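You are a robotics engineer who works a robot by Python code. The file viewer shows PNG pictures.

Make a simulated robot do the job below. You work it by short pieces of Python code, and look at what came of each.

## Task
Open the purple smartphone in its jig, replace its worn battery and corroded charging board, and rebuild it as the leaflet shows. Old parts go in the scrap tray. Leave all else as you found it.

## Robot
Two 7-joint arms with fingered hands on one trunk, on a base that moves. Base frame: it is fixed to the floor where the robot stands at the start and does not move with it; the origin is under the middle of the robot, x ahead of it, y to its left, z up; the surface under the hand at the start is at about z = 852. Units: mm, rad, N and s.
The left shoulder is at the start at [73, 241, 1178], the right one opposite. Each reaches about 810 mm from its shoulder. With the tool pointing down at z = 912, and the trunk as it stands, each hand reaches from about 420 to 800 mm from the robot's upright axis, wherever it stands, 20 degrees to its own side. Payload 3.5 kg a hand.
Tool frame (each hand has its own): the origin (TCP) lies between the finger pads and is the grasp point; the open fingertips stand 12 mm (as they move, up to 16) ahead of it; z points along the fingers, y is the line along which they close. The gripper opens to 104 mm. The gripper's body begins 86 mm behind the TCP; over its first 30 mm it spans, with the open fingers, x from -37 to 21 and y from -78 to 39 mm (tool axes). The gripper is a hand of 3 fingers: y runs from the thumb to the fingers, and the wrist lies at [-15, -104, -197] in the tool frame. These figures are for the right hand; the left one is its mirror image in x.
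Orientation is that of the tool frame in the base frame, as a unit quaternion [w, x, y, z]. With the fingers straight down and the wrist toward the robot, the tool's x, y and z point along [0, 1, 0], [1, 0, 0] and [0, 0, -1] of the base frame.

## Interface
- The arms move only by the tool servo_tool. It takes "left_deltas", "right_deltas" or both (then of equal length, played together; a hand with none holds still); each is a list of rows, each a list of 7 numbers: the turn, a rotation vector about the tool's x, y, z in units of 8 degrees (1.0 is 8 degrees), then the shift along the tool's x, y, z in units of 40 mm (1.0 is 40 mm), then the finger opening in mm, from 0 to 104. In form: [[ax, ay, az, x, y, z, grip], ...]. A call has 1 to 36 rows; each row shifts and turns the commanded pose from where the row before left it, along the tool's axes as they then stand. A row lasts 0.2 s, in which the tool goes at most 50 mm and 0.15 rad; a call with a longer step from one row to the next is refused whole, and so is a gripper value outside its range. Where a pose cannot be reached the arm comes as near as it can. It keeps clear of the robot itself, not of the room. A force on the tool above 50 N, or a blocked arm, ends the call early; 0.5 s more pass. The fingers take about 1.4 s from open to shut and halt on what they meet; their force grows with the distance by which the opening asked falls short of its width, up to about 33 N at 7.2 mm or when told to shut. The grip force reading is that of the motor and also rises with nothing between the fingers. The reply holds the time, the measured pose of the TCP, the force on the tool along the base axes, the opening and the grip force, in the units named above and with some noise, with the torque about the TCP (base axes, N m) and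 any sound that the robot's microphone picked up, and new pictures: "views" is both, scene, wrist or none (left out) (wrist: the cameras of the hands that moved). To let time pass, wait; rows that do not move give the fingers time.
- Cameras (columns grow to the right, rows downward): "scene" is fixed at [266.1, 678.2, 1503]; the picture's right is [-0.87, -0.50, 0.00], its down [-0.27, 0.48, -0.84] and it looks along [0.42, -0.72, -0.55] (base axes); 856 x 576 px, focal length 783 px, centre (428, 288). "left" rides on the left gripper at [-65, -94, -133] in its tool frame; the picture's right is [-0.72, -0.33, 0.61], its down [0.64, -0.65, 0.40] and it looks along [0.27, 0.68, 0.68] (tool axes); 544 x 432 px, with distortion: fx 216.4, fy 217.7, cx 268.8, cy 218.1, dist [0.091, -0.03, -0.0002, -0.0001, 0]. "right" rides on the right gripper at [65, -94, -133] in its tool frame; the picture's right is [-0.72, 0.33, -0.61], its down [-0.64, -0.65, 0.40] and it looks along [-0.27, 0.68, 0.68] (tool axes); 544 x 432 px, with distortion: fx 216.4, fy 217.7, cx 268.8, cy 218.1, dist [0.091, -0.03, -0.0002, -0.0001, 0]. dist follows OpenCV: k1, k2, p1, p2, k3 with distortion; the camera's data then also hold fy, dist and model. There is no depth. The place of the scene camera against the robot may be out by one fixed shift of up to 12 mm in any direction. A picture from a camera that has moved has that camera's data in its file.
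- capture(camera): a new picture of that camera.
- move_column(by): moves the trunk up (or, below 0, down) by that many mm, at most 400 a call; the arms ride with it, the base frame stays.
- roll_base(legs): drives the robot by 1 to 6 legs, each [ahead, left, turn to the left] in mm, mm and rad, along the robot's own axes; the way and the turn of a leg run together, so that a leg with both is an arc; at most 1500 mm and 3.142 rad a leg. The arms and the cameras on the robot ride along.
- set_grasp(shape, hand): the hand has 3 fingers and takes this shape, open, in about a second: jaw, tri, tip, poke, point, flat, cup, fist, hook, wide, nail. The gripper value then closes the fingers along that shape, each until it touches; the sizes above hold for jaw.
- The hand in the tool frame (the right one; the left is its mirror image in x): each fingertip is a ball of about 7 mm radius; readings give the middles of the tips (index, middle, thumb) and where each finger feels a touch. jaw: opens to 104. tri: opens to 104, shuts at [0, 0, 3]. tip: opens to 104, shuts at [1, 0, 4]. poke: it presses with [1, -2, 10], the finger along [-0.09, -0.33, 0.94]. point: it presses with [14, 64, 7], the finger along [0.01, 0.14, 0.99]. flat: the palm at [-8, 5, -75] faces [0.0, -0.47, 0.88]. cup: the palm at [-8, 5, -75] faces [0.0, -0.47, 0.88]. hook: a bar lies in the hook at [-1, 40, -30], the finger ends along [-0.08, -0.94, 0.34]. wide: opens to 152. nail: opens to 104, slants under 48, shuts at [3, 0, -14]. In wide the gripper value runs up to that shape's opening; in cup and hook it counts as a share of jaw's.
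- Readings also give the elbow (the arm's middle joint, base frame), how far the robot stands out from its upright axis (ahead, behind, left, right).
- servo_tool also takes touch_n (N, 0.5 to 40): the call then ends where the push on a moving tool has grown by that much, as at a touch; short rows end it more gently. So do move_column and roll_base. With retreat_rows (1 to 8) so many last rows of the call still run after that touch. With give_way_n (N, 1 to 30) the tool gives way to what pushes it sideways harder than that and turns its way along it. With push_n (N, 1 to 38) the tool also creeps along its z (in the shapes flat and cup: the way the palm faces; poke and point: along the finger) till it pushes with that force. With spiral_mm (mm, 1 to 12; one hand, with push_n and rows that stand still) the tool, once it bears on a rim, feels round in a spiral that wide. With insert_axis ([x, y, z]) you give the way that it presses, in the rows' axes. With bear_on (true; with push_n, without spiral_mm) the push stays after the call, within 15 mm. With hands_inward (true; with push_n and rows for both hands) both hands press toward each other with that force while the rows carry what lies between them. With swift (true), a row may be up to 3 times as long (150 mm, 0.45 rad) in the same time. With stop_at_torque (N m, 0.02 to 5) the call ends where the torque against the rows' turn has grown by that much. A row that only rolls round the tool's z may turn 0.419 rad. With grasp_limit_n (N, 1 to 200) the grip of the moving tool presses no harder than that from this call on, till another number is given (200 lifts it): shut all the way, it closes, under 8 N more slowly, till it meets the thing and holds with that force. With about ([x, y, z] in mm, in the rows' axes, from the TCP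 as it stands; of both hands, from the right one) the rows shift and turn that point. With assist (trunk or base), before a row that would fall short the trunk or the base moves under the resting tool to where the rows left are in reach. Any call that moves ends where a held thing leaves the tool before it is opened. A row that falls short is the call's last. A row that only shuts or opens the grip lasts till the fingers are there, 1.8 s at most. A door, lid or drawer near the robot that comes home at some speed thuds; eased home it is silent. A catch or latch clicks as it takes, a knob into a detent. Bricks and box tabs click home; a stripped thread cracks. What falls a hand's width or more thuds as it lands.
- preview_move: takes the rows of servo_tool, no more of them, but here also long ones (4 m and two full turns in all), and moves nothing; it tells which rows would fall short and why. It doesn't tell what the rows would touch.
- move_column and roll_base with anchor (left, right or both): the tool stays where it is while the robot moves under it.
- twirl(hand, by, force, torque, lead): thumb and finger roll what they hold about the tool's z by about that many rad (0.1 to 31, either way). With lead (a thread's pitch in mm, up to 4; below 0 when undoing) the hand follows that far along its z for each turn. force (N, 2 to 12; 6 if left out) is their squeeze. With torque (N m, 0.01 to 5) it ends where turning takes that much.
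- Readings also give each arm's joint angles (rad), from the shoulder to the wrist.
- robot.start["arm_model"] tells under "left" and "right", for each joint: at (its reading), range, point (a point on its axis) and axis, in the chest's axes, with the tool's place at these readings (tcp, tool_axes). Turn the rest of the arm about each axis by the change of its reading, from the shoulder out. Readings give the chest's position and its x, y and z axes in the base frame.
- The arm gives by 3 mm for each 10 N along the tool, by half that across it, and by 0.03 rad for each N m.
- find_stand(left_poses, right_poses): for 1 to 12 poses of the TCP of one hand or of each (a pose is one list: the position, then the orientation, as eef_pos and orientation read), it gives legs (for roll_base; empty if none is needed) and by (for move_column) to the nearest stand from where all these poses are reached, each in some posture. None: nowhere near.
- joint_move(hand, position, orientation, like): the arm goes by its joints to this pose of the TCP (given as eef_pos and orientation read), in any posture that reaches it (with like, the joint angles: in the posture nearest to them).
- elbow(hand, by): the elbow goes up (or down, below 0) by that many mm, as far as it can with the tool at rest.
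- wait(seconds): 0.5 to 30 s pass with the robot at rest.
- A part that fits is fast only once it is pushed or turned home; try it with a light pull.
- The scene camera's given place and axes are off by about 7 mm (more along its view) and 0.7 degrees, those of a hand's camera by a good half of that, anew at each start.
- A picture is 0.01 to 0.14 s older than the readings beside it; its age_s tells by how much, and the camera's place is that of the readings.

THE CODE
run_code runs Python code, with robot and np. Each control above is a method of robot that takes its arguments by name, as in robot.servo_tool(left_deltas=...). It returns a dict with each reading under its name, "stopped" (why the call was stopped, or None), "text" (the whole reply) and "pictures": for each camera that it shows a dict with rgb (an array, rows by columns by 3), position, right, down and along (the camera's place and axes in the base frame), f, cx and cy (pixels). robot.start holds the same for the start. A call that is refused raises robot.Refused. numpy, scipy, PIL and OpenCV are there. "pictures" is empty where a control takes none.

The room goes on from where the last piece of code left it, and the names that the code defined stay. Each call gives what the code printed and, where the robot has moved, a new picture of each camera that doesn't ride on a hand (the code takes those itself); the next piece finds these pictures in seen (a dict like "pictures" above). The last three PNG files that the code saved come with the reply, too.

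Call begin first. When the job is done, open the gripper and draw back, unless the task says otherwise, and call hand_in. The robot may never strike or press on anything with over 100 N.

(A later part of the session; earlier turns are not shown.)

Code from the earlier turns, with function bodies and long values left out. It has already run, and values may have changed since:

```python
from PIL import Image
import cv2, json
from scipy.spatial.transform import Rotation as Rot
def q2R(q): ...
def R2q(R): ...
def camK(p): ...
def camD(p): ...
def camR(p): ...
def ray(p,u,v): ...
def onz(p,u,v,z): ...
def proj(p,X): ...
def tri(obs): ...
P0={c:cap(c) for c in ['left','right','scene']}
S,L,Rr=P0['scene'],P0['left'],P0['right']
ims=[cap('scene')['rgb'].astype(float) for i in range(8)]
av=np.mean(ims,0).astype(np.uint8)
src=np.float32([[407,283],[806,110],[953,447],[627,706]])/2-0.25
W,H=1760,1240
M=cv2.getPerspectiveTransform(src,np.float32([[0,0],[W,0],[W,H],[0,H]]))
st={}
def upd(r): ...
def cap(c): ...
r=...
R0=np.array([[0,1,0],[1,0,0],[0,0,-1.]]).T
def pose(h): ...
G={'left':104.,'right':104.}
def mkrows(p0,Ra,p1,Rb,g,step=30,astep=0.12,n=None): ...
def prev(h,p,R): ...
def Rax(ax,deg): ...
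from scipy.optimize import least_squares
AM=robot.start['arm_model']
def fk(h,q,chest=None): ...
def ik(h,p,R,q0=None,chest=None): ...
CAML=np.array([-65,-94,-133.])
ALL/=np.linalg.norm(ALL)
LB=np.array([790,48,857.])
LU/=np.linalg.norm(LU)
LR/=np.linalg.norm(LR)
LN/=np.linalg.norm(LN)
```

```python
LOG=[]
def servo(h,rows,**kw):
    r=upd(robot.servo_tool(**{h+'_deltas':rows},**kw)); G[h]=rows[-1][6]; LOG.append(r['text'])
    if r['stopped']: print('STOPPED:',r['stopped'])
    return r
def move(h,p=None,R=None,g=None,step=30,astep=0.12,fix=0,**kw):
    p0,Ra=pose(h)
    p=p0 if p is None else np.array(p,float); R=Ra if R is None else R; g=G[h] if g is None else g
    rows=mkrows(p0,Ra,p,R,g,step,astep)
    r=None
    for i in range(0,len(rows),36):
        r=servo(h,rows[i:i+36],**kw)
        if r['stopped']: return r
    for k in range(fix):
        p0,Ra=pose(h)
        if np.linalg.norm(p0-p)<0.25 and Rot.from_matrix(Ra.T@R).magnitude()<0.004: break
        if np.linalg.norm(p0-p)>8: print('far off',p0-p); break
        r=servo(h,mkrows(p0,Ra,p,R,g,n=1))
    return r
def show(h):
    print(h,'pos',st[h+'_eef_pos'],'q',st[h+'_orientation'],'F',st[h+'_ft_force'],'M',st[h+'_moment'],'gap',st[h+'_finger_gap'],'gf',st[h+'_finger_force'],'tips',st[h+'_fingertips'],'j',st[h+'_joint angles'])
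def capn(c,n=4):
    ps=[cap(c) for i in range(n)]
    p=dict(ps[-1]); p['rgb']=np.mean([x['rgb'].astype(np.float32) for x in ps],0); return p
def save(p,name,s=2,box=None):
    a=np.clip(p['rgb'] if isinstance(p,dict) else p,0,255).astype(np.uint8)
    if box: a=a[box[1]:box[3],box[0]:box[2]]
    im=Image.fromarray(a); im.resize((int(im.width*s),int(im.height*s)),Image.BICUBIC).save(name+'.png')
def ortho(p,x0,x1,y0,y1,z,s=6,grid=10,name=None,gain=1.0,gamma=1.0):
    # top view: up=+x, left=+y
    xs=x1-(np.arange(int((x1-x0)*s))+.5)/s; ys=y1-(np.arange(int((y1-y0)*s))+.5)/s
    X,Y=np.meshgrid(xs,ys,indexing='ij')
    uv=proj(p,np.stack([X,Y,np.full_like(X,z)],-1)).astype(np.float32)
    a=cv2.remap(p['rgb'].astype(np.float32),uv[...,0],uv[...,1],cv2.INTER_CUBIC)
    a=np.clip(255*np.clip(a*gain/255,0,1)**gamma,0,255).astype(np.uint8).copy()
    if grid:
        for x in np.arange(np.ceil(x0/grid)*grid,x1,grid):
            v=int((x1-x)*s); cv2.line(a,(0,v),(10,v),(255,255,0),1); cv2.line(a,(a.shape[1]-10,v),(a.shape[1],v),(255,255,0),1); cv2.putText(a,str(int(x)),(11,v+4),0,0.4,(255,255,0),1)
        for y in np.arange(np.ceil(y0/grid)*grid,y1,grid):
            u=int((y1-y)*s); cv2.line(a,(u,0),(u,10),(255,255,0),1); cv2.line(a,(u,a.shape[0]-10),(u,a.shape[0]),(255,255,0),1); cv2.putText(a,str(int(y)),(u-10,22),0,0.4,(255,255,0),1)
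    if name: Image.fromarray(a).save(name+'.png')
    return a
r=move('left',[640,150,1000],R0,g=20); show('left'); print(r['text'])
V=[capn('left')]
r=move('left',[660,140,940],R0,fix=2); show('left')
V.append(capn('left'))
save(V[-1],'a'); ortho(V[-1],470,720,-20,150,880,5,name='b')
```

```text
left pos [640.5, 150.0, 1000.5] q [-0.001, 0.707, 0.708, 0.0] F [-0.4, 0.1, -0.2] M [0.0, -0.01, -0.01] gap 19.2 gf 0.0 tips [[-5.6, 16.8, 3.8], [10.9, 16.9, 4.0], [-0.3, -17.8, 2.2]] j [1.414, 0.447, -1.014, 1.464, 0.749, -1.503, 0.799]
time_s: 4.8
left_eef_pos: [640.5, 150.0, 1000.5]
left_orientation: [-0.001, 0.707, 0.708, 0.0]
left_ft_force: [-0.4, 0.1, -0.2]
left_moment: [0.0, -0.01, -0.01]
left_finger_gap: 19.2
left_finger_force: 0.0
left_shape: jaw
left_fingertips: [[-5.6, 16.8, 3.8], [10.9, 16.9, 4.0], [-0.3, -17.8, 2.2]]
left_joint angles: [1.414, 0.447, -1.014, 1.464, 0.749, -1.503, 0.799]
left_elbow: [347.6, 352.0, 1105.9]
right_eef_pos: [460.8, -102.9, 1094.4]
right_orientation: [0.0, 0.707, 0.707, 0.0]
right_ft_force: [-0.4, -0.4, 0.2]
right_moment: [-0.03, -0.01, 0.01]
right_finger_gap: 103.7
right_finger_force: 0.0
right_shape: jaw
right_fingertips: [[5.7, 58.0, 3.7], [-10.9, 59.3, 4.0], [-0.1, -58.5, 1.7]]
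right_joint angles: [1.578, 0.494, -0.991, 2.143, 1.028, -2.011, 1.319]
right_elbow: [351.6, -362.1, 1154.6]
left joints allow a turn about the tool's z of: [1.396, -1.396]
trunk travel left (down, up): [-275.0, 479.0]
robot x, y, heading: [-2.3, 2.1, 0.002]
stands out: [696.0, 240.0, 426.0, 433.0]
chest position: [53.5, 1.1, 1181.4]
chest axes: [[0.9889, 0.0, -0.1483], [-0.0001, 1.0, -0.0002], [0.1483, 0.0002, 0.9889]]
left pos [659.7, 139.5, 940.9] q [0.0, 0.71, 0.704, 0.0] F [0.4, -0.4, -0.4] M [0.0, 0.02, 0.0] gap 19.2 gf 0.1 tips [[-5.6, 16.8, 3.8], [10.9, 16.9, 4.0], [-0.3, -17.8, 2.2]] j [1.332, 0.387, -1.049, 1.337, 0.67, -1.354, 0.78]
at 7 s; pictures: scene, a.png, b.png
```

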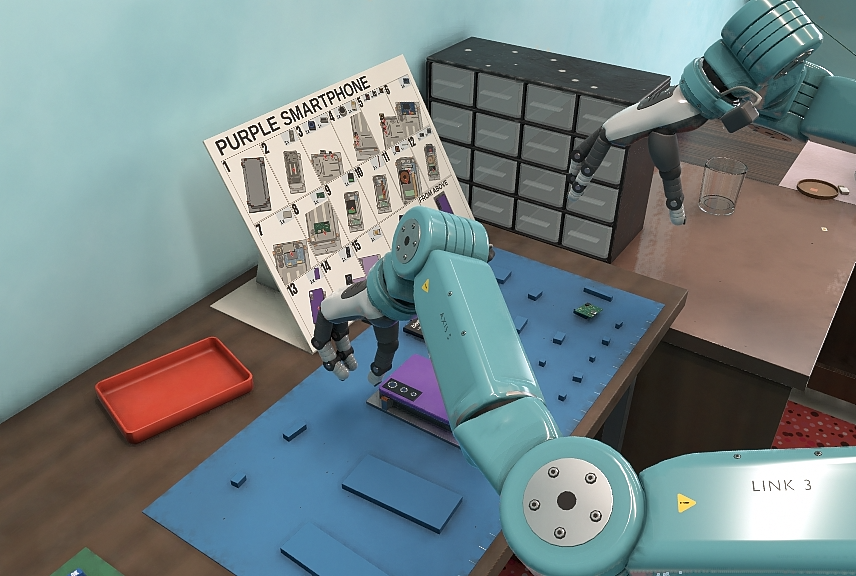

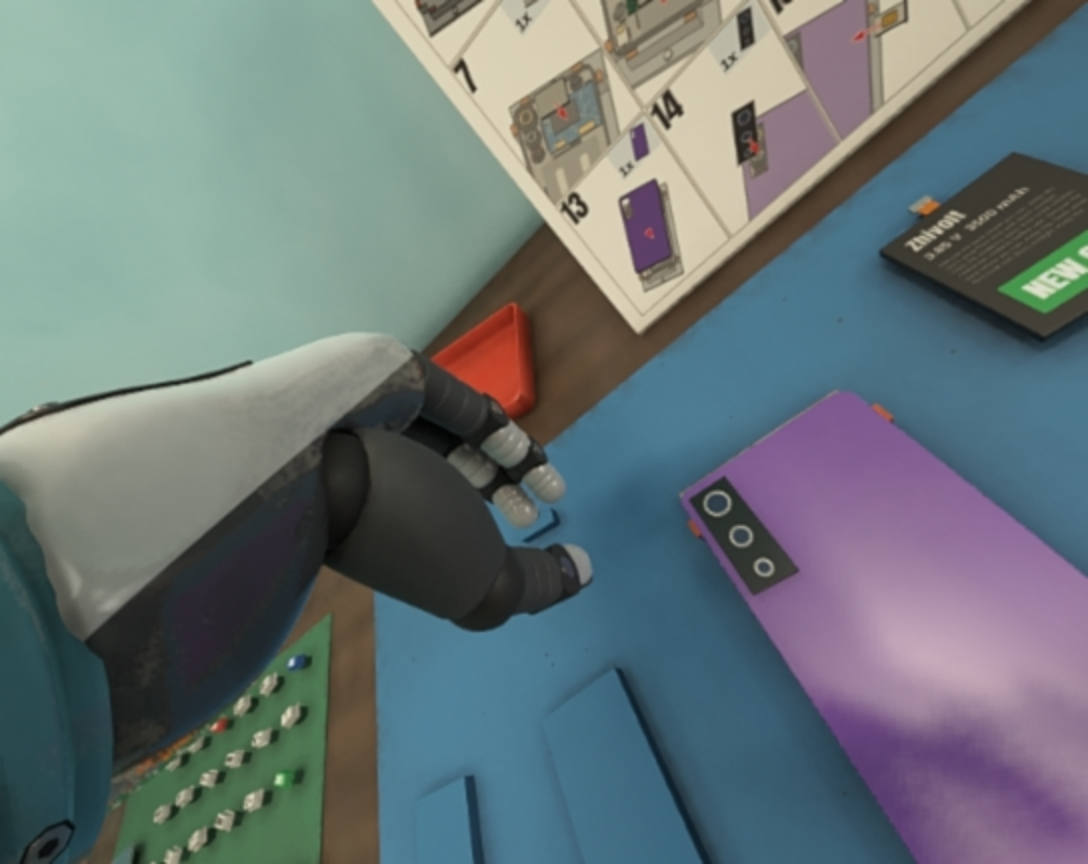

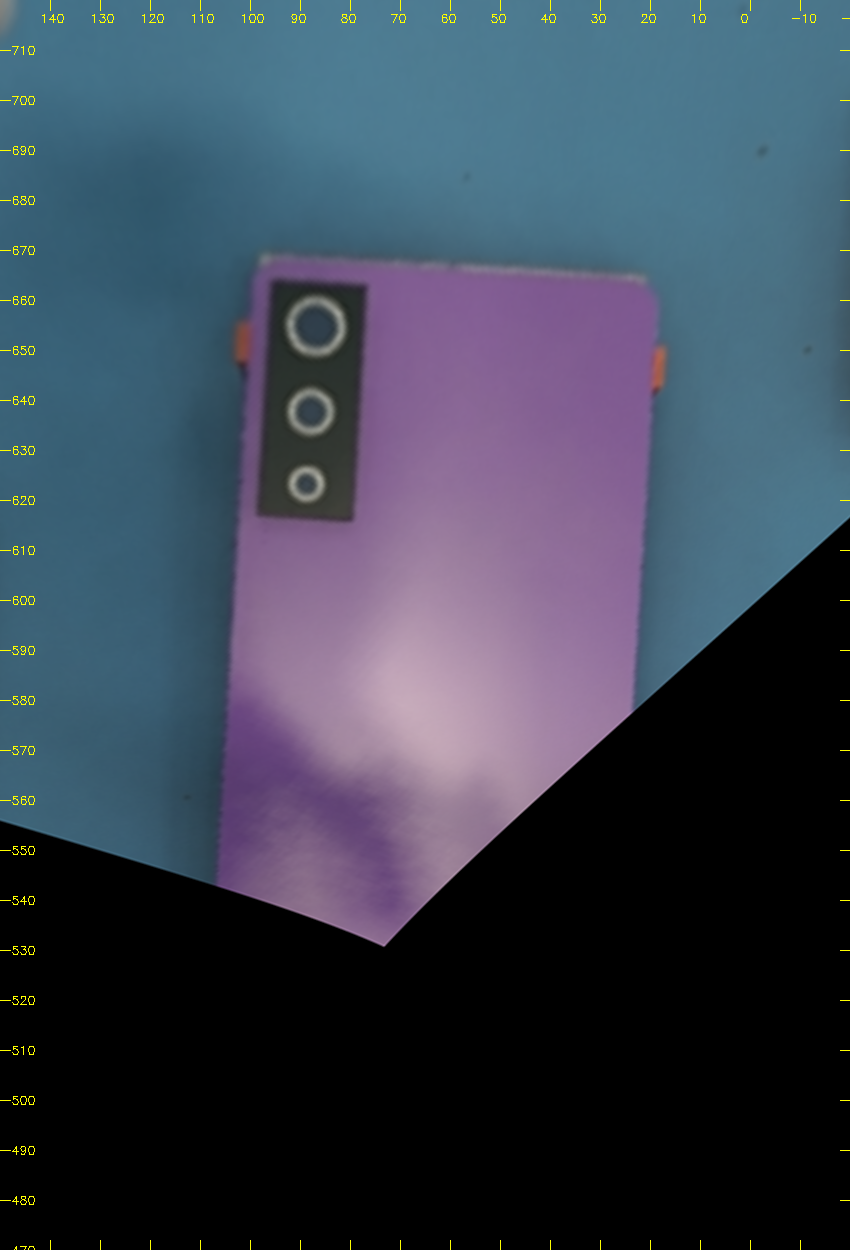

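```python
move('left',[560,200,1060],R0)
r=move('right',[440,-230,1060],R0,g=20); show('right')
print(prev('right',[330,-230,1000],Rax('y',25)@R0))
pr=capn('right',2); save(pr,'a')
for c in [(0,830),(55,864)]:
    print(onz(P0['right'],c[0]/2,c[1]/2,0),onz(P0['right'],c[0]/2,c[1]/2,250))
print(robot.find_stand(left_poses=[[830,-250,1020]+R2q(Rax('z',-20)@Rax('y',-40)@R0),[830,20,1020]+R2q(Rax('y',-40)@R0)]))
```

```text
right pos [439.2, -227.5, 1057.6] q [0.0, 0.706, 0.708, 0.0] F [0.4, -0.2, -0.4] M [-0.01, 0.01, 0.0] gap 23.8 gf 1.5 tips [[6.0, 17.8, 4.3], [-11.4, 18.9, 3.4], [-0.5, -20.5, 3.3]] j [1.616, 1.082, -1.136, 2.37, 1.166, -1.634, 1.199]
every row is in reach
right fingertips at the last pose, as now bent (base frame): [[346.0, -226.0, 991.0], [346.0, -243.0, 990.0], [311.0, -232.0, 1008.0]]
[184.18 -18.29   0.  ] [221.25 -22.23 250.  ]
[ 175.56 -114.89    0.  ] [214.39 -99.13 250.  ]
{'stopped': None, 'text': 'legs: [[300.0, -75.0, 0.0]]\nby: 0.0', 'legs': [[300.0, -75.0, 0.0]], 'by': 0.0, 'pictures': {}}
at 10 s; pictures: scene, a.png
```

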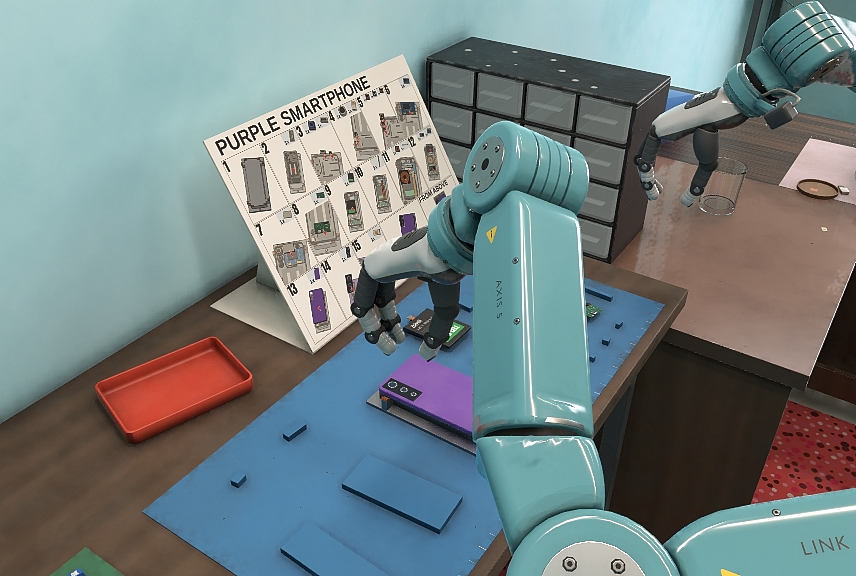

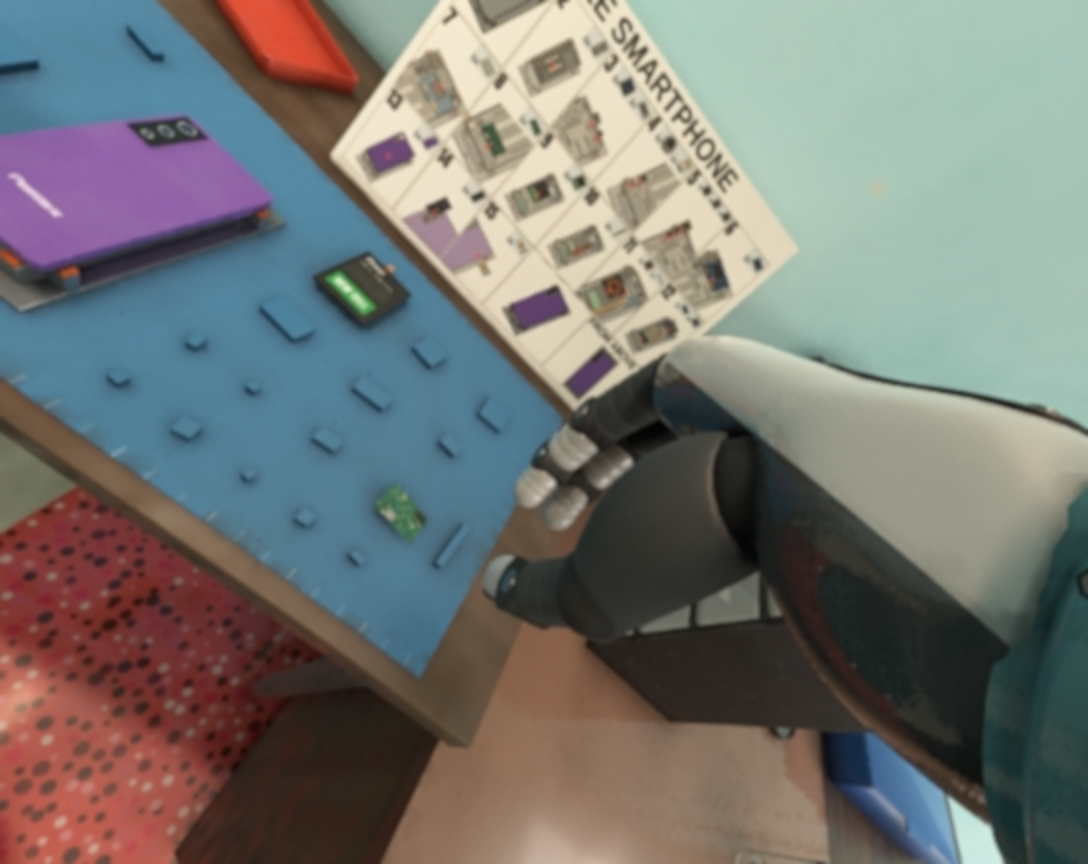

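```python
print('desk corner',tri([(S,688,289),(pr,468/2,746/2)]))
print('cab bottom near',tri([(S,612,262),(pr,588/2,648/2)]))
print('cab bottom left',onz(S,470,219,852))
print('counter edge',onz(S,808,377,760),onz(S,668,328,760),onz(S,808,377,800))
print('leg',tri([(S,610,455),(pr,255/2,690/2)]))
move('right',[400,-200,1060],R0)
r=upd(robot.roll_base(legs=[[120,-120,0]],touch_n=5)); print(r['text'])
```

```text
desk corner (array([ 407.48, -347.81,  867.52]), [5.73, 5.73])
cab bottom near (array([ 564.62, -505.49,  778.53]), [8.13, 8.13])
cab bottom left [ 804.79 -407.78  852.  ]
counter edge [ 224.32 -373.79  760.  ] [ 436.84 -392.41  760.  ] [ 226.57 -317.15  800.  ]
leg (array([ 429.16, -241.56,  599.14]), [30.55, 30.55])
time_s: 15.3
left_eef_pos: [679.9, 76.8, 1058.7]
left_orientation: [0.0, 0.706, 0.708, -0.002]
left_ft_force: [-0.5, 0.3, -0.2]
left_moment: [-0.01, 0.01, 0.02]
left_finger_gap: 19.2
left_finger_force: 0.1
left_shape: jaw
left_fingertips: [[-5.6, 16.8, 3.8], [10.9, 16.9, 4.0], [-0.3, -17.8, 2.2]]
left_joint angles: [1.391, 0.672, -0.866, 1.869, 0.887, -1.735, 0.871]
left_elbow: [435.6, 289.7, 1115.0]
right_eef_pos: [521.0, -322.8, 1062.1]
right_orientation: [0.0, 0.706, 0.708, 0.0]
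right_ft_force: [-0.5, 0.4, 0.6]
right_moment: [0.0, -0.01, -0.02]
right_finger_gap: 18.1
right_finger_force: 0.1
right_shape: jaw
right_fingertips: [[6.1, 16.0, 3.2], [-11.2, 17.4, 4.3], [-0.2, -17.2, 3.6]]
right_joint angles: [1.649, 1.009, -1.117, 2.505, 1.215, -1.752, 1.377]
right_elbow: [376.1, -603.8, 1179.0]
trunk travel left (down, up): [-276.0, 478.0]
robot x, y, heading: [123.4, -119.3, -0.0]
stands out: [615.0, 240.0, 487.0, 551.0]
chest position: [173.8, -121.8, 1181.1]
chest axes: [[0.989, 0.0015, -0.1478], [-0.0015, 1.0, 0.0002], [0.1478, 0.0, 0.989]]
at 15 s; pictures: scene
```

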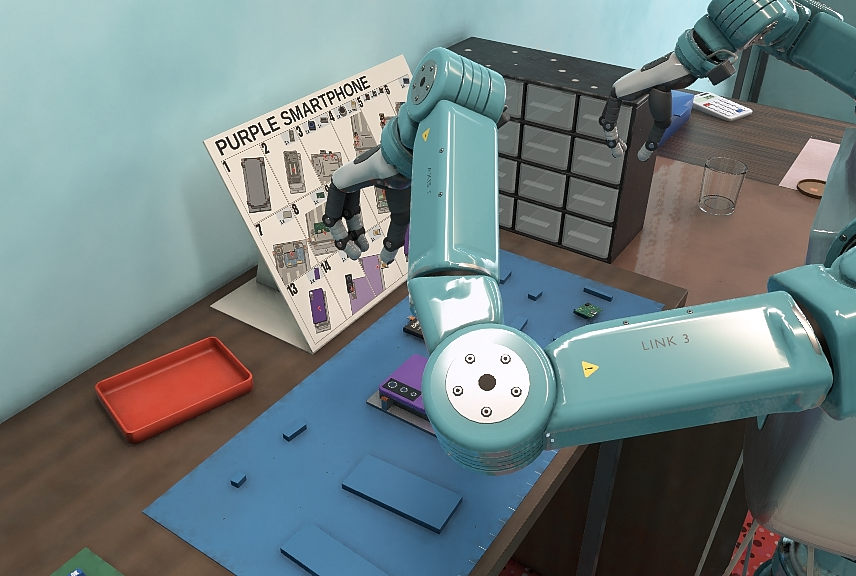

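```python
HP=np.array([[sx,sy,sz] for sx in(-24,28) for sy,sz in((-28,11),(28,11),(-60,-60),(60,-60),(-78,-129),(41,-129))])
def leafpose(a,b,roll,pit,yaw,marg=25,off=(0,0)):
    R=Rax('z',yaw)@Rax('y',-pit)@Rax('x',roll)@R0
    n=-R.T@LN
    d=((HP-CAML)@n).max()+marg
    tgt=LB+LR*a+LU*b
    # put the target 33 deg to the right of the optical axis
    dirn=R@(np.cos(.6)*ALL+np.sin(.6)*np.array([-0.72,-0.33,0.61]))
    rng=d/(dirn@-LN)
    p=tgt-dirn*rng-R@CAML
    return p,R,d,rng
for a in [110,180,250,320,380]:
    res=[]
    for roll in [-20,0,20]:
      for pit in [30,45,60]:
        for yaw in [-30,-15,0,15]:
            p,R,d,rng=leafpose(a,135,roll,pit,yaw)
            if rng>200: continue
            q,e=ik('left',p,R)
            if e<2: res.append((round(rng),roll,pit,yaw,round(d),p,q))
    res.sort(key=lambda x:x[0])
    print(a); [print('  ',x) for x in res[:3]]
```

```text
110
   (140, 20, 60, 15, 117, array([ 829.26,   19.44, 1021.85]), array([ 1.41,  0.16, -1.61,  1.21, -0.39, -1.65,  1.58]))
   (157, 20, 60, 0, 142, array([ 835.35,   20.43, 1024.06]), array([ 1.33,  0.36, -1.5 ,  1.43, -0.52, -1.38,  1.54]))
   (158, 20, 45, 15, 143, array([ 826.57,   16.22, 1027.22]), array([ 1.46,  0.18, -1.47,  1.28, -0.16, -1.63,  1.36]))
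180
   (140, 20, 60, 15, 117, array([ 825.83,  -50.47, 1021.85]), array([ 1.44, -0.07, -1.68,  0.98, -0.31, -1.66,  1.61]))
   (157, 20, 60, 0, 142, array([ 831.92,  -49.49, 1024.06]), array([ 1.39,  0.15, -1.59,  1.28, -0.46, -1.46,  1.57]))
   (158, 20, 45, 15, 143, array([ 823.14,  -53.7 , 1027.22]), array([ 1.5 , -0.05, -1.53,  1.06, -0.11, -1.64,  1.4 ]))
250
   (140, 20, 60, 15, 117, array([ 822.4 , -120.39, 1021.85]), array([ 1.39, -0.39, -1.6 ,  0.54, -0.4 , -1.53,  1.61]))
   (157, 20, 60, 0, 142, array([ 828.49, -119.4 , 1024.06]), array([ 1.43, -0.08, -1.67,  1.05, -0.39, -1.48,  1.62]))
   (158, 20, 45, 15, 143, array([ 819.71, -123.62, 1027.22]), array([ 1.52, -0.34, -1.58,  0.67, -0.06, -1.55,  1.43]))
320
   (157, 20, 60, 0, 142, array([ 825.06, -189.32, 1024.06]), array([ 1.38, -0.39, -1.6 ,  0.63, -0.46, -1.36,  1.62]))
   (166, 0, 60, 15, 151, array([ 818.93, -181.9 , 1009.45]), array([ 1.37, -0.28, -1.62,  0.81, -0.44, -1.42,  1.79]))
   (173, 20, 60, -15, 159, array([ 831.46, -185.64, 1026.24]), array([ 1.42, -0.1 , -1.64,  1.04, -0.47, -1.23,  1.65]))
380
   (173, 20, 60, -15, 159, array([ 828.52, -245.57, 1026.24]), array([ 1.39, -0.36, -1.59,  0.69, -0.52, -1.13,  1.67]))
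   (183, 0, 60, 0, 167, array([ 823.97, -235.65, 1011.65]), array([ 1.38, -0.26, -1.63,  0.84, -0.49, -1.17,  1.84]))
   (188, 20, 45, -15, 186, array([ 829.34, -247.89, 1038.82]), array([ 1.53, -0.35, -1.56,  0.74, -0.09, -1.11,  1.36]))
at 15 s; pictures: none, as the robot has not moved
```

```python
p,R,d,rng=leafpose(110,135,20,60,0,marg=70)
print(p,prev('left',p,R))
move('left',p,R,g=10); show('left')
LV=[capn('left')]
def leafimg(p,a0,a1,b0,b1,s=5,dn=0):
    A,B=np.meshgrid(a0+(np.arange(int((a1-a0)*s))+.5)/s,b1-(np.arange(int((b1-b0)*s))+.5)/s)
    X=LB+A[...,None]*LR+B[...,None]*LU+dn*LN
    uv=proj(p,X).astype(np.float32)
    return cv2.remap(p['rgb'].astype(np.float32),uv[...,0],uv[...,1],cv2.INTER_CUBIC)
p,R,d,rng=leafpose(200,135,20,60,0,marg=70)
move('left',p,R); LV.append(capn('left'))
save(LV[0],'a');save(LV[1],'b')
```

```text
[ 786.6    13.58 1030.63] every row is in reach
left fingertips at the last pose, as now bent (base frame): [[800.0, 10.0, 1043.0], [795.0, 26.0, 1046.0], [780.0, 15.0, 1014.0]]
left pos [786.2, 14.8, 1028.0] q [0.243, 0.542, 0.664, 0.454] F [0.4, 0.7, -0.5] M [0.04, 0.0, 0.01] gap 10.8 gf 0.1 tips [[-6.0, 12.1, 3.8], [10.2, 11.8, 4.0], [0.0, -12.8, 3.2]] j [1.216, 0.412, -1.4, 1.669, -0.607, -1.492, 1.407]
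at 19 s; pictures: scene, a.png, b.png
```

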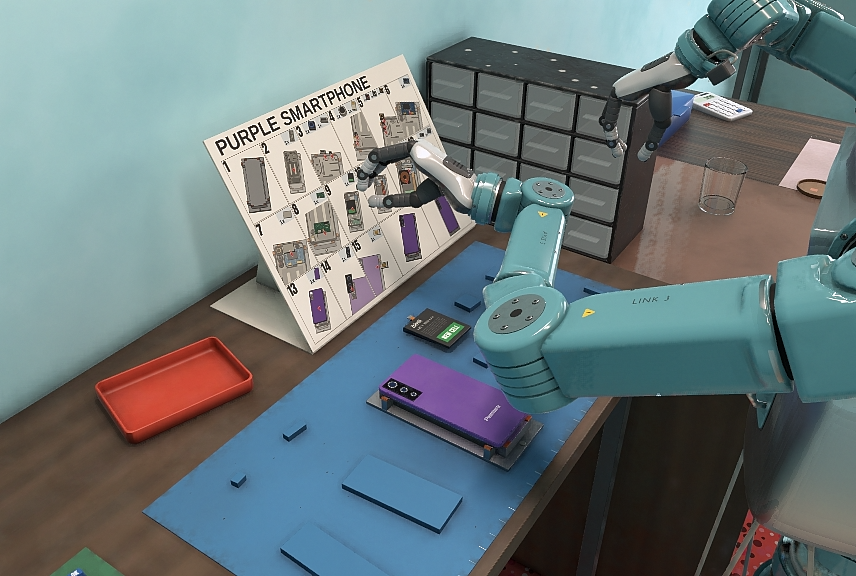

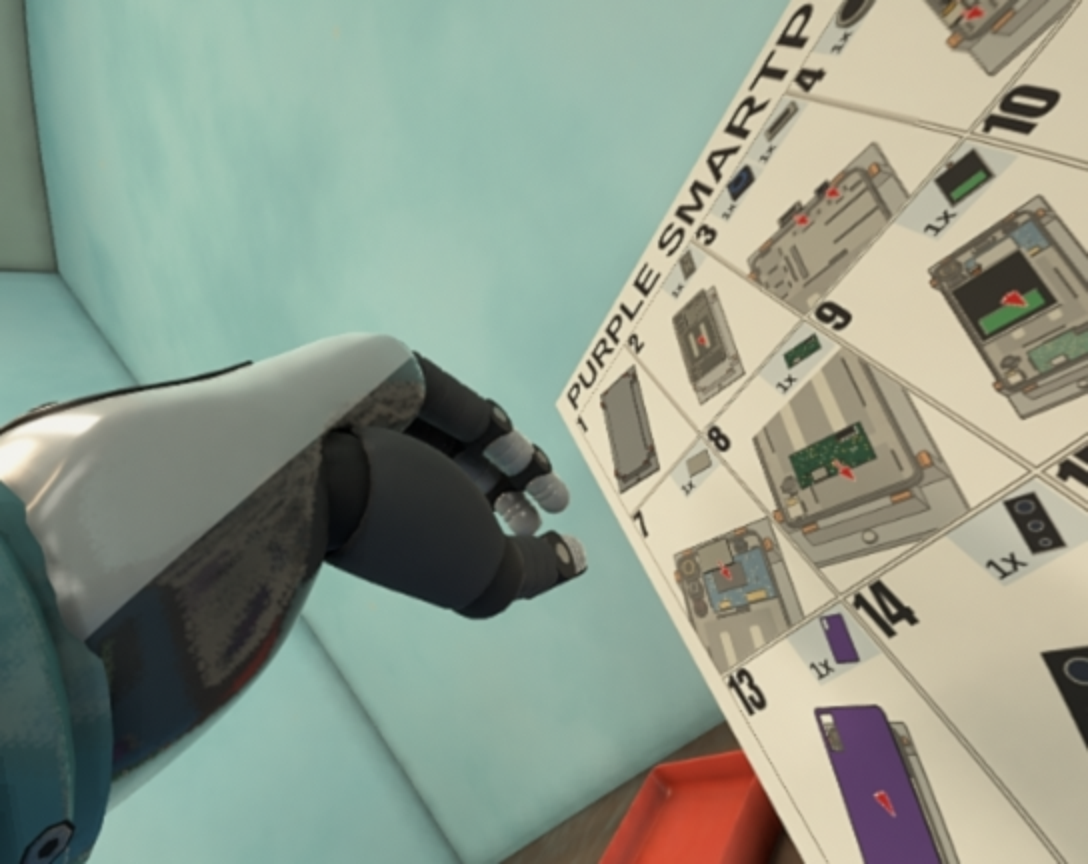

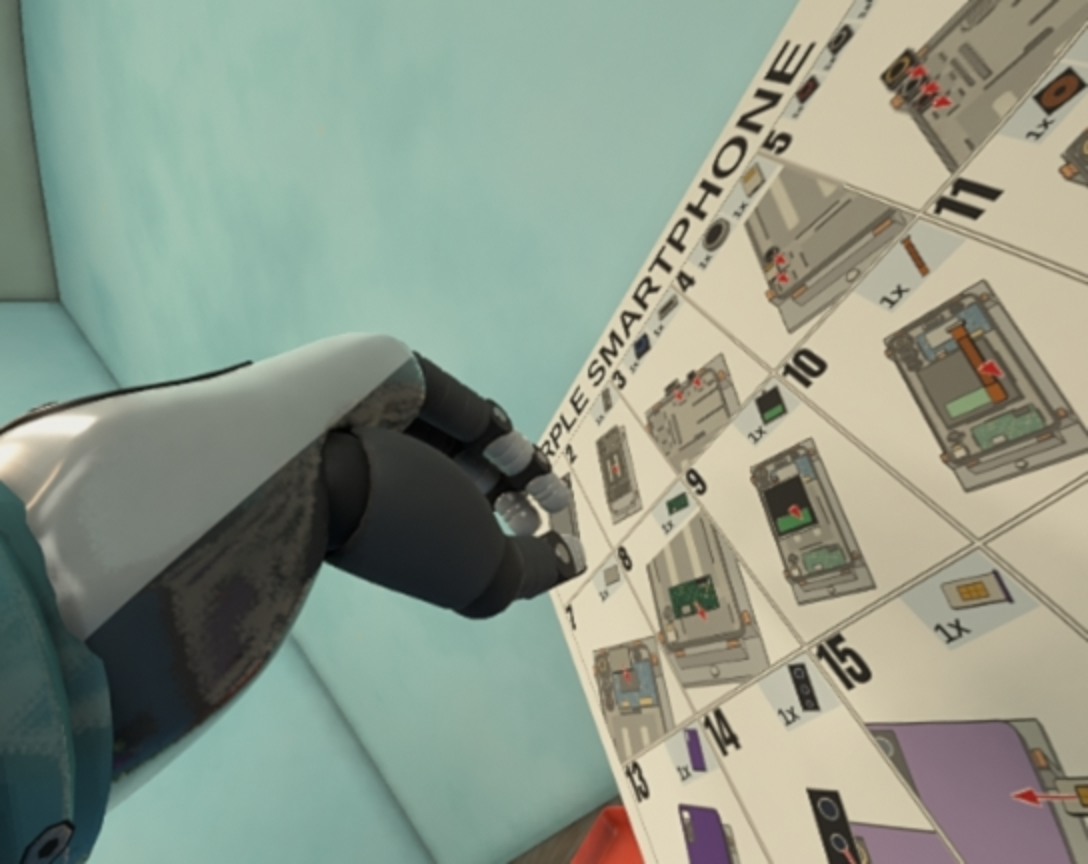

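```python
for a,b in [((1035,470),(806,645)),((840,596),(680,733)),((968,133),(775,372))]:
    X,e=tri([(LV[0],a[0]/2,a[1]/2),(LV[1],b[0]/2,b[1]/2)]); print(X,e,[(X-LB)@LR,(X-LB)@LU,(X-LB)@LN])
def leafpose2(a,b,roll,pit,yaw,marg):
    R=Rax('z',yaw)@Rax('y',-pit)@Rax('x',roll)@R0
    n=-R.T@LN
    d=((HP-CAML)@n).max()+marg
    tgt=LB+LR*a+LU*b
    dirn=R@(np.cos(.72)*ALL+np.sin(.72)*np.array([-0.72,-0.33,0.61]))
    rng=d/(dirn@-LN)
    return tgt-dirn*rng-R@CAML,R
for a,b in [(110,135),(180,135),(250,135),(320,135),(385,135)]:
    p,R=leafpose2(a,b,20 if a<300 else 10,55,0 if a<350 else -10,45); print(a,p,ik('left',p,R)[1])
```

```text
[830.28 -88.69 938.09] [0.32, 0.32] [np.float64(134.55291542827075), np.float64(93.01176341987637), np.float64(0.7073796175264129)]
[806.64 -33.07 946.75] [0.82, 0.82] [np.float64(80.15932349303331), np.float64(87.38343476130122), np.float64(27.79260307012023)]
[ 867.55 -157.98 1013.43] [0.38, 0.38] [np.float64(201.9331779300193), np.float64(178.20486445621208), np.float64(3.937527525843915)]
110 [ 823.09   31.83 1045.42] 0.002465364315686741
180 [ 819.66  -38.08 1045.42] 0.0012118011921779305
250 [ 816.23 -108.   1045.42] 0.002546622571292496
320 [ 813.87 -166.38 1039.56] 0.0038078179036662367
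385 [ 817.44 -224.23 1043.68] 0.005989410242858115
at 19 s; pictures: none, as the robot has not moved
```

```python
LP={}
for a,b in [(105,135),(170,135),(238,135),(305,135),(372,135)]:
    p,R=leafpose2(a,b,20 if a<300 else 10,55,0 if a<350 else -10,42)
    r=move('left',p,R,step=20,touch_n=4)
    if r['stopped']: break
    LP[a]=capn('left',6)
tiles=[leafimg(LP[a],a-42,a+42,88,188,8,dn=2) for a in LP]
save(np.hstack(tiles[:3]),'a',1); save(np.hstack(tiles[3:]),'b',1)
```

```text
at 36 s; pictures: scene, b.png
```

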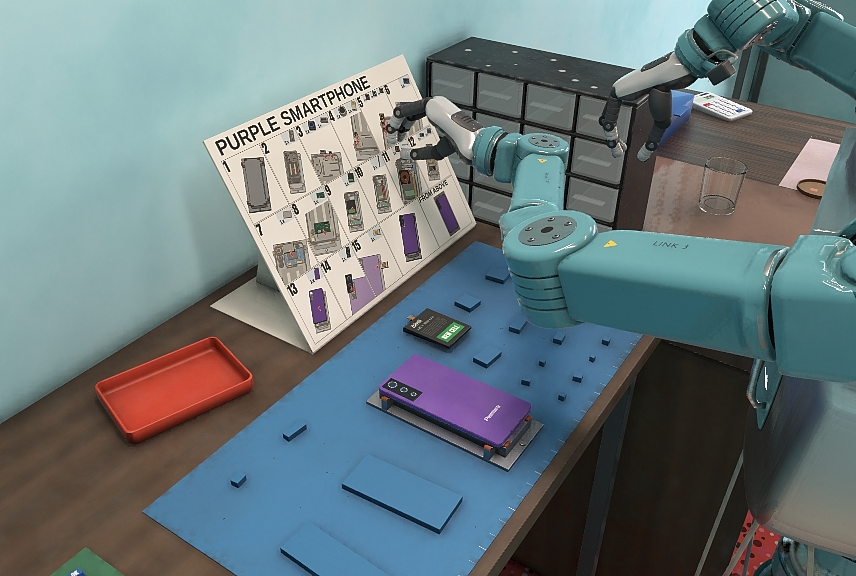

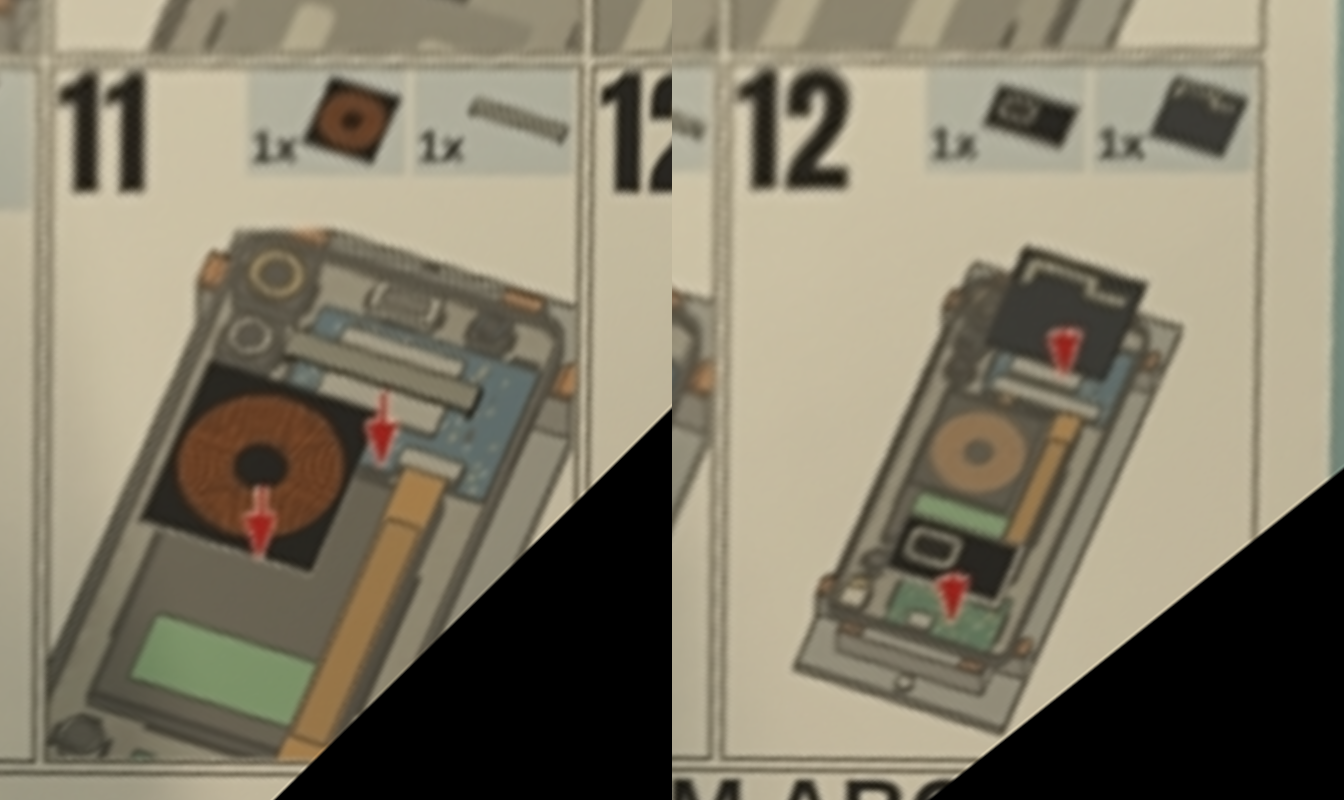

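```python
save(np.hstack([t[:, 20:-40] for t in tiles[:3]]),'a',1)
LQ={}
for a,b in [(238,60),(170,60),(85,60)]:
    p,R=leafpose2(a+5,b-5,20,45,0,42)
    print(p,R@CAML+p,R@np.array([15,-104,-197])+p)
    if (R@CAML+p)[2]<915: print('too low'); continue
    r=move('left',p,R,step=20,touch_n=4)
    if r['stopped']: break
    LQ[a]=capn('left',6)
t2=[leafimg(LQ[a],a-(42 if a>100 else 80),a+(42 if a<200 else 80),2,98,6,dn=2) for a in sorted(LQ)]
save(np.hstack(t2),'b',0.95)
```

```text
[ 779.78 -100.01  985.45] [ 640.66 -206.58  991.64] [ 571.71 -153.3  1046.44]
[783.11 -32.1  985.45] [ 643.99 -138.67  991.64] [ 575.05  -85.38 1046.44]
[787.28  52.8  985.45] [648.16 -53.77 991.64] [ 579.21   -0.48 1046.44]
at 49 s; pictures: scene, a.png, b.png
```

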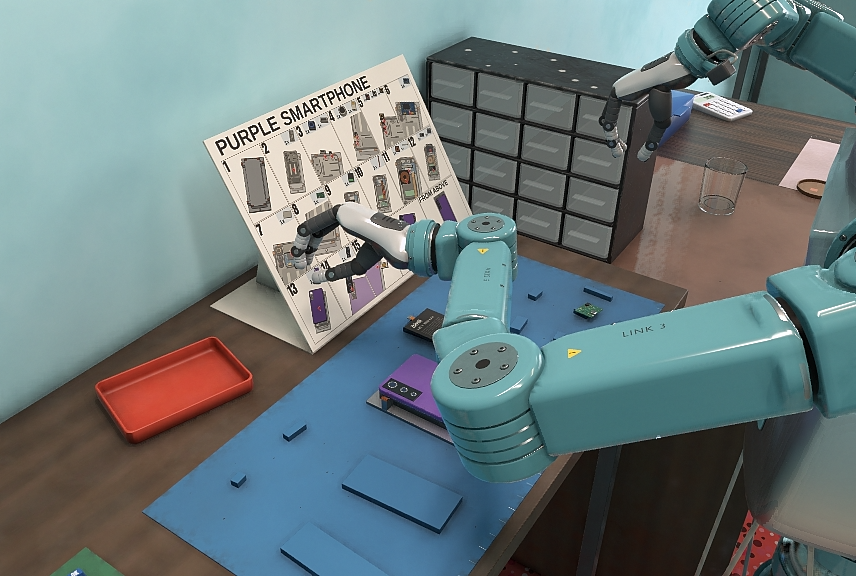

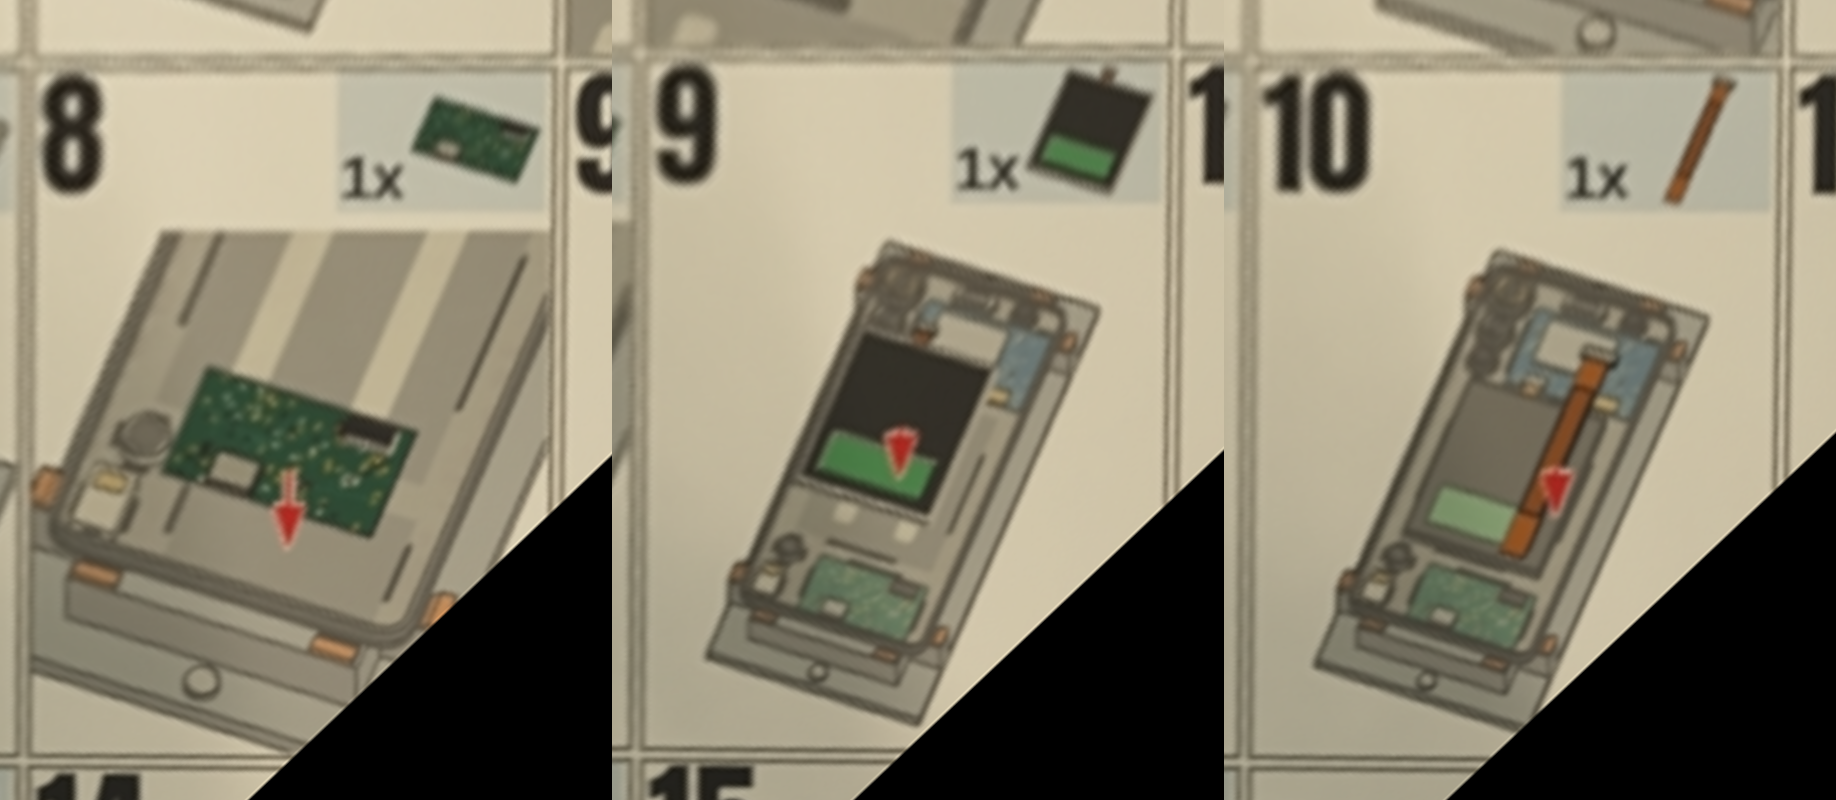

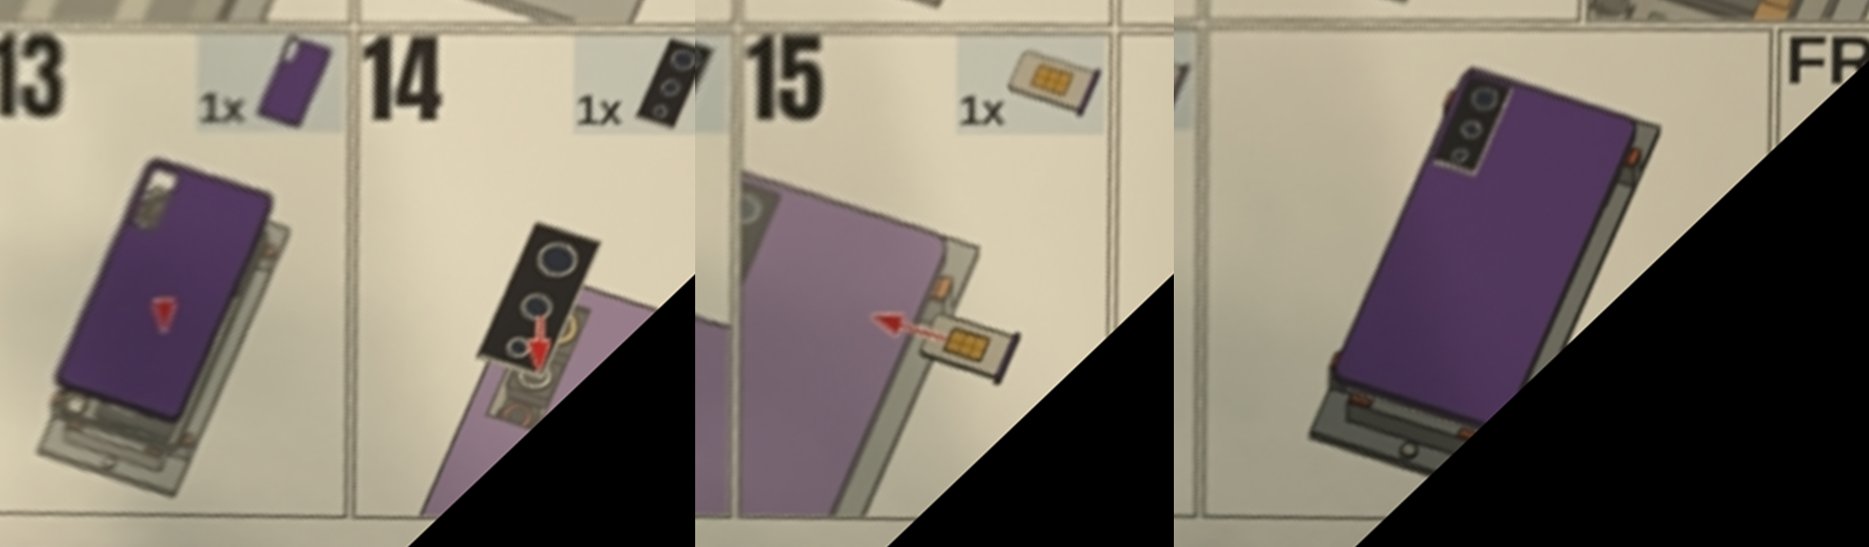

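```python
move('left',[700,60,1020],Rax('y',-20)@R0); move('left',[660,100,1000],R0); show('left')
def Ryaw(d): return Rax('z',d)@R0
C0=np.array(st['chest axes']).T; c0=np.array(st['chest position'])
qs=np.array(st['left_joint angles'])
for bx,by in [(120,-120),(50,-120),(50,-60),(0,-60)]:
  for dz in [0]:
    ch=(c0+np.array([bx-120,by+120,dz]),C0); out=[]
    for nm,p,yw in [('near0',(510,65,875),0),('near-90',(510,65,875),-90),('far0',(650,60,875),0),('far-90',(650,60,875),-90),('pad-90',(560,200,865),-90),('bat0',(720,-70,865),0),('bat-90',(720,-70,865),-90),('brd0',(550,-250,865),0),('brd-90',(550,-250,865),-90),('brd-30',(550,-250,865),-30)]:
        q,e=ik('left',np.array(p,float),Ryaw(yw),qs,ch); lo,hi=np.array(AM['left']['range']).T
        out.append(f"{nm}:{e:.0f}/{np.minimum(q-lo,hi-q).min():.2f}")
    print(bx,by,dz,' '.join(out))
```

```text
left pos [661.7, 97.6, 1000.0] q [0.0, 0.705, 0.709, 0.001] F [-0.6, 0.2, 0.1] M [-0.03, -0.01, 0.01] gap 10.8 gf 0.0 tips [[-6.0, 12.1, 3.8], [10.2, 11.8, 4.0], [0.0, -12.8, 3.2]] j [1.438, 0.876, -1.154, 1.995, 0.927, -1.492, 1.021]
120 -120 0 near0:0/0.02 near-90:0/0.46 far0:0/0.54 far-90:0/0.61 pad-90:0/0.66 bat0:0/0.68 bat-90:0/0.54 brd0:0/0.24 brd-90:0/0.48 brd-30:0/0.41
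50 -120 0 near0:0/0.26 near-90:0/0.73 far0:0/0.78 far-90:0/0.53 pad-90:0/0.49 bat0:0/0.54 bat-90:36/0.16 brd0:0/0.23 brd-90:0/0.35 brd-30:0/0.39
50 -60 0 near0:0/0.32 near-90:0/0.75 far0:0/0.71 far-90:0/0.59 pad-90:0/0.57 bat0:0/0.34 bat-90:45/0.16 brd0:1/0.00 brd-90:0/0.13 brd-30:0/0.17
0 -60 0 near0:0/0.51 near-90:0/0.69 far0:0/0.80 far-90:14/0.17 pad-90:0/0.50 bat0:16/0.10 bat-90:84/0.16 brd0:14/0.00 brd-90:16/0.00 brd-30:0/0.10
at 52 s; pictures: scene
```

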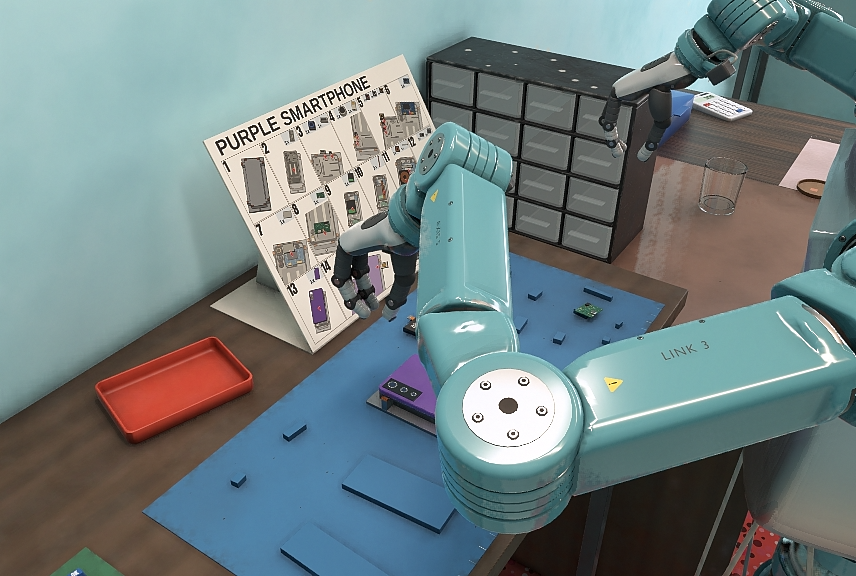

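```python
r=upd(robot.roll_base(legs=[[-30,15,0]])); print(st['robot x, y, heading'],st['chest position'])
move('right',[400,-300,1100],R0)
CV=[]
def lookpose(tgt,yaw,pit,roll,z,ang=0.45,up=0.0):
    R=Rax('z',yaw)@Rax('y',-pit)@Rax('x',roll)@R0
    d=R@(np.cos(ang)*ALL+np.sin(ang)*np.array([-0.72,-0.33,0.61])-up*np.array([0.64,-0.65,0.40]))
    cz=z+(R@CAML)[2]
    c=np.array(tgt)+d*(cz-tgt[2])/d[2]
    return c-R@CAML,R
plan=[(0,0,0,930,.45),(0,20,0,960,.6),(0,0,20,930,.5),(0,-15,-15,950,.3),(25,0,0,940,.45),(-30,0,0,930,.3),(-30,15,15,1000,.5),(-60,0,0,930,.45),(-60,-15,15,940,.4),(-90,0,0,930,.45),(-90,15,-10,960,.5),(-110,0,0,980,.3),(-45,0,0,1020,.2)]
for yaw,pit,roll,z,ang in plan:
    p,R=lookpose([620,40,875],yaw,pit,roll,z,ang)
    q,e=ik('left',p,R)
    if e>2: print('skip',yaw,pit,roll,p,e); continue
    r=move('left',p,R,step=25)
    if r['stopped']: break
    upd(robot.wait(seconds=0.5))
    CV.append(capn('left',4)); pp,RR=pose('left'); print(yaw,pit,roll,p,pp-p,Rot.from_matrix(RR@R.T).as_rotvec()*1000,st['chest position'])
def mosaic(ims,nc):
    ims=list(ims)
    while len(ims)%nc: ims.append(np.zeros_like(ims[0]))
    return np.vstack([np.hstack(ims[i:i+nc]) for i in range(0,len(ims),nc)])
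save(mosaic([c['rgb'] for c in CV],4),'a',0.9)
```

```text
[90.4, -105.5, -0.001] [143.0, -105.9, 1182.2]
0 0 0 [613.51 119.93 930.  ] [-1.41 -0.33 -1.6 ] [ 5.66  0.   -5.66] [144.2, -106.7, 1181.5]
0 20 0 [590.83 150.11 960.  ] [ 0.97  0.99 -0.3 ] [-4.01  2.26  6.47] [144.2, -106.7, 1181.5]
0 0 20 [634.65 109.91 930.  ] [-0.05 -0.91  2.6 ] [ 1.92 -1.64  1.15] [144.2, -106.7, 1181.1]
0 -15 -15 [589.82 112.47 950.  ] [-0.52 -2.27 -1.4 ] [-1.39 -1.43  0.24] [144.6, -105.6, 1182.7]
25 0 0 [575.16 108.17 940.  ] [ 1.74  0.13 -0.2 ] [-3.37  2.15 -1.6 ] [144.6, -105.6, 1182.7]
-30 0 0 [620.4  102.94 930.  ] [-0.8   2.06  1.1 ] [ 4.47  0.27 -1.71] [144.6, -105.9, 1180.8]
-30 15 15 [ 595.78  125.42 1000.  ] [-2.88 -0.02 -1.9 ] [-4.23 -0.44  3.08] [144.7, -105.9, 1180.7]
-60 0 0 [685.98  85.58 930.  ] [1.62 1.82 3.4 ] [ 3.35  2.97 -3.55] [144.6, -105.9, 1180.7]
-60 -15 15 [672.62  62.43 940.  ] [ 1.28 -2.13 -0.6 ] [-3.62 -5.94 -1.21] [144.6, -106.0, 1180.7]
-90 0 0 [699.93  46.49 930.  ] [-2.63  0.91 -0.8 ] [4. 4. 4.] [144.6, -105.9, 1180.7]
skip -90 15 -10 [733.21  91.49 960.  ] 38.456239667484894
-110 0 0 [690.87  82.75 980.  ] [-1.07 -1.55 -0.5 ] [ 0.    0.   -4.91] [144.6, -106.0, 1180.7]
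-45 0 0 [ 552.03  139.12 1020.  ] [ 2.97  1.68 -0.7 ] [-1.08 -2.61  4.95] [144.7, -104.9, 1180.3]
at 78 s; pictures: scene, a.png
```

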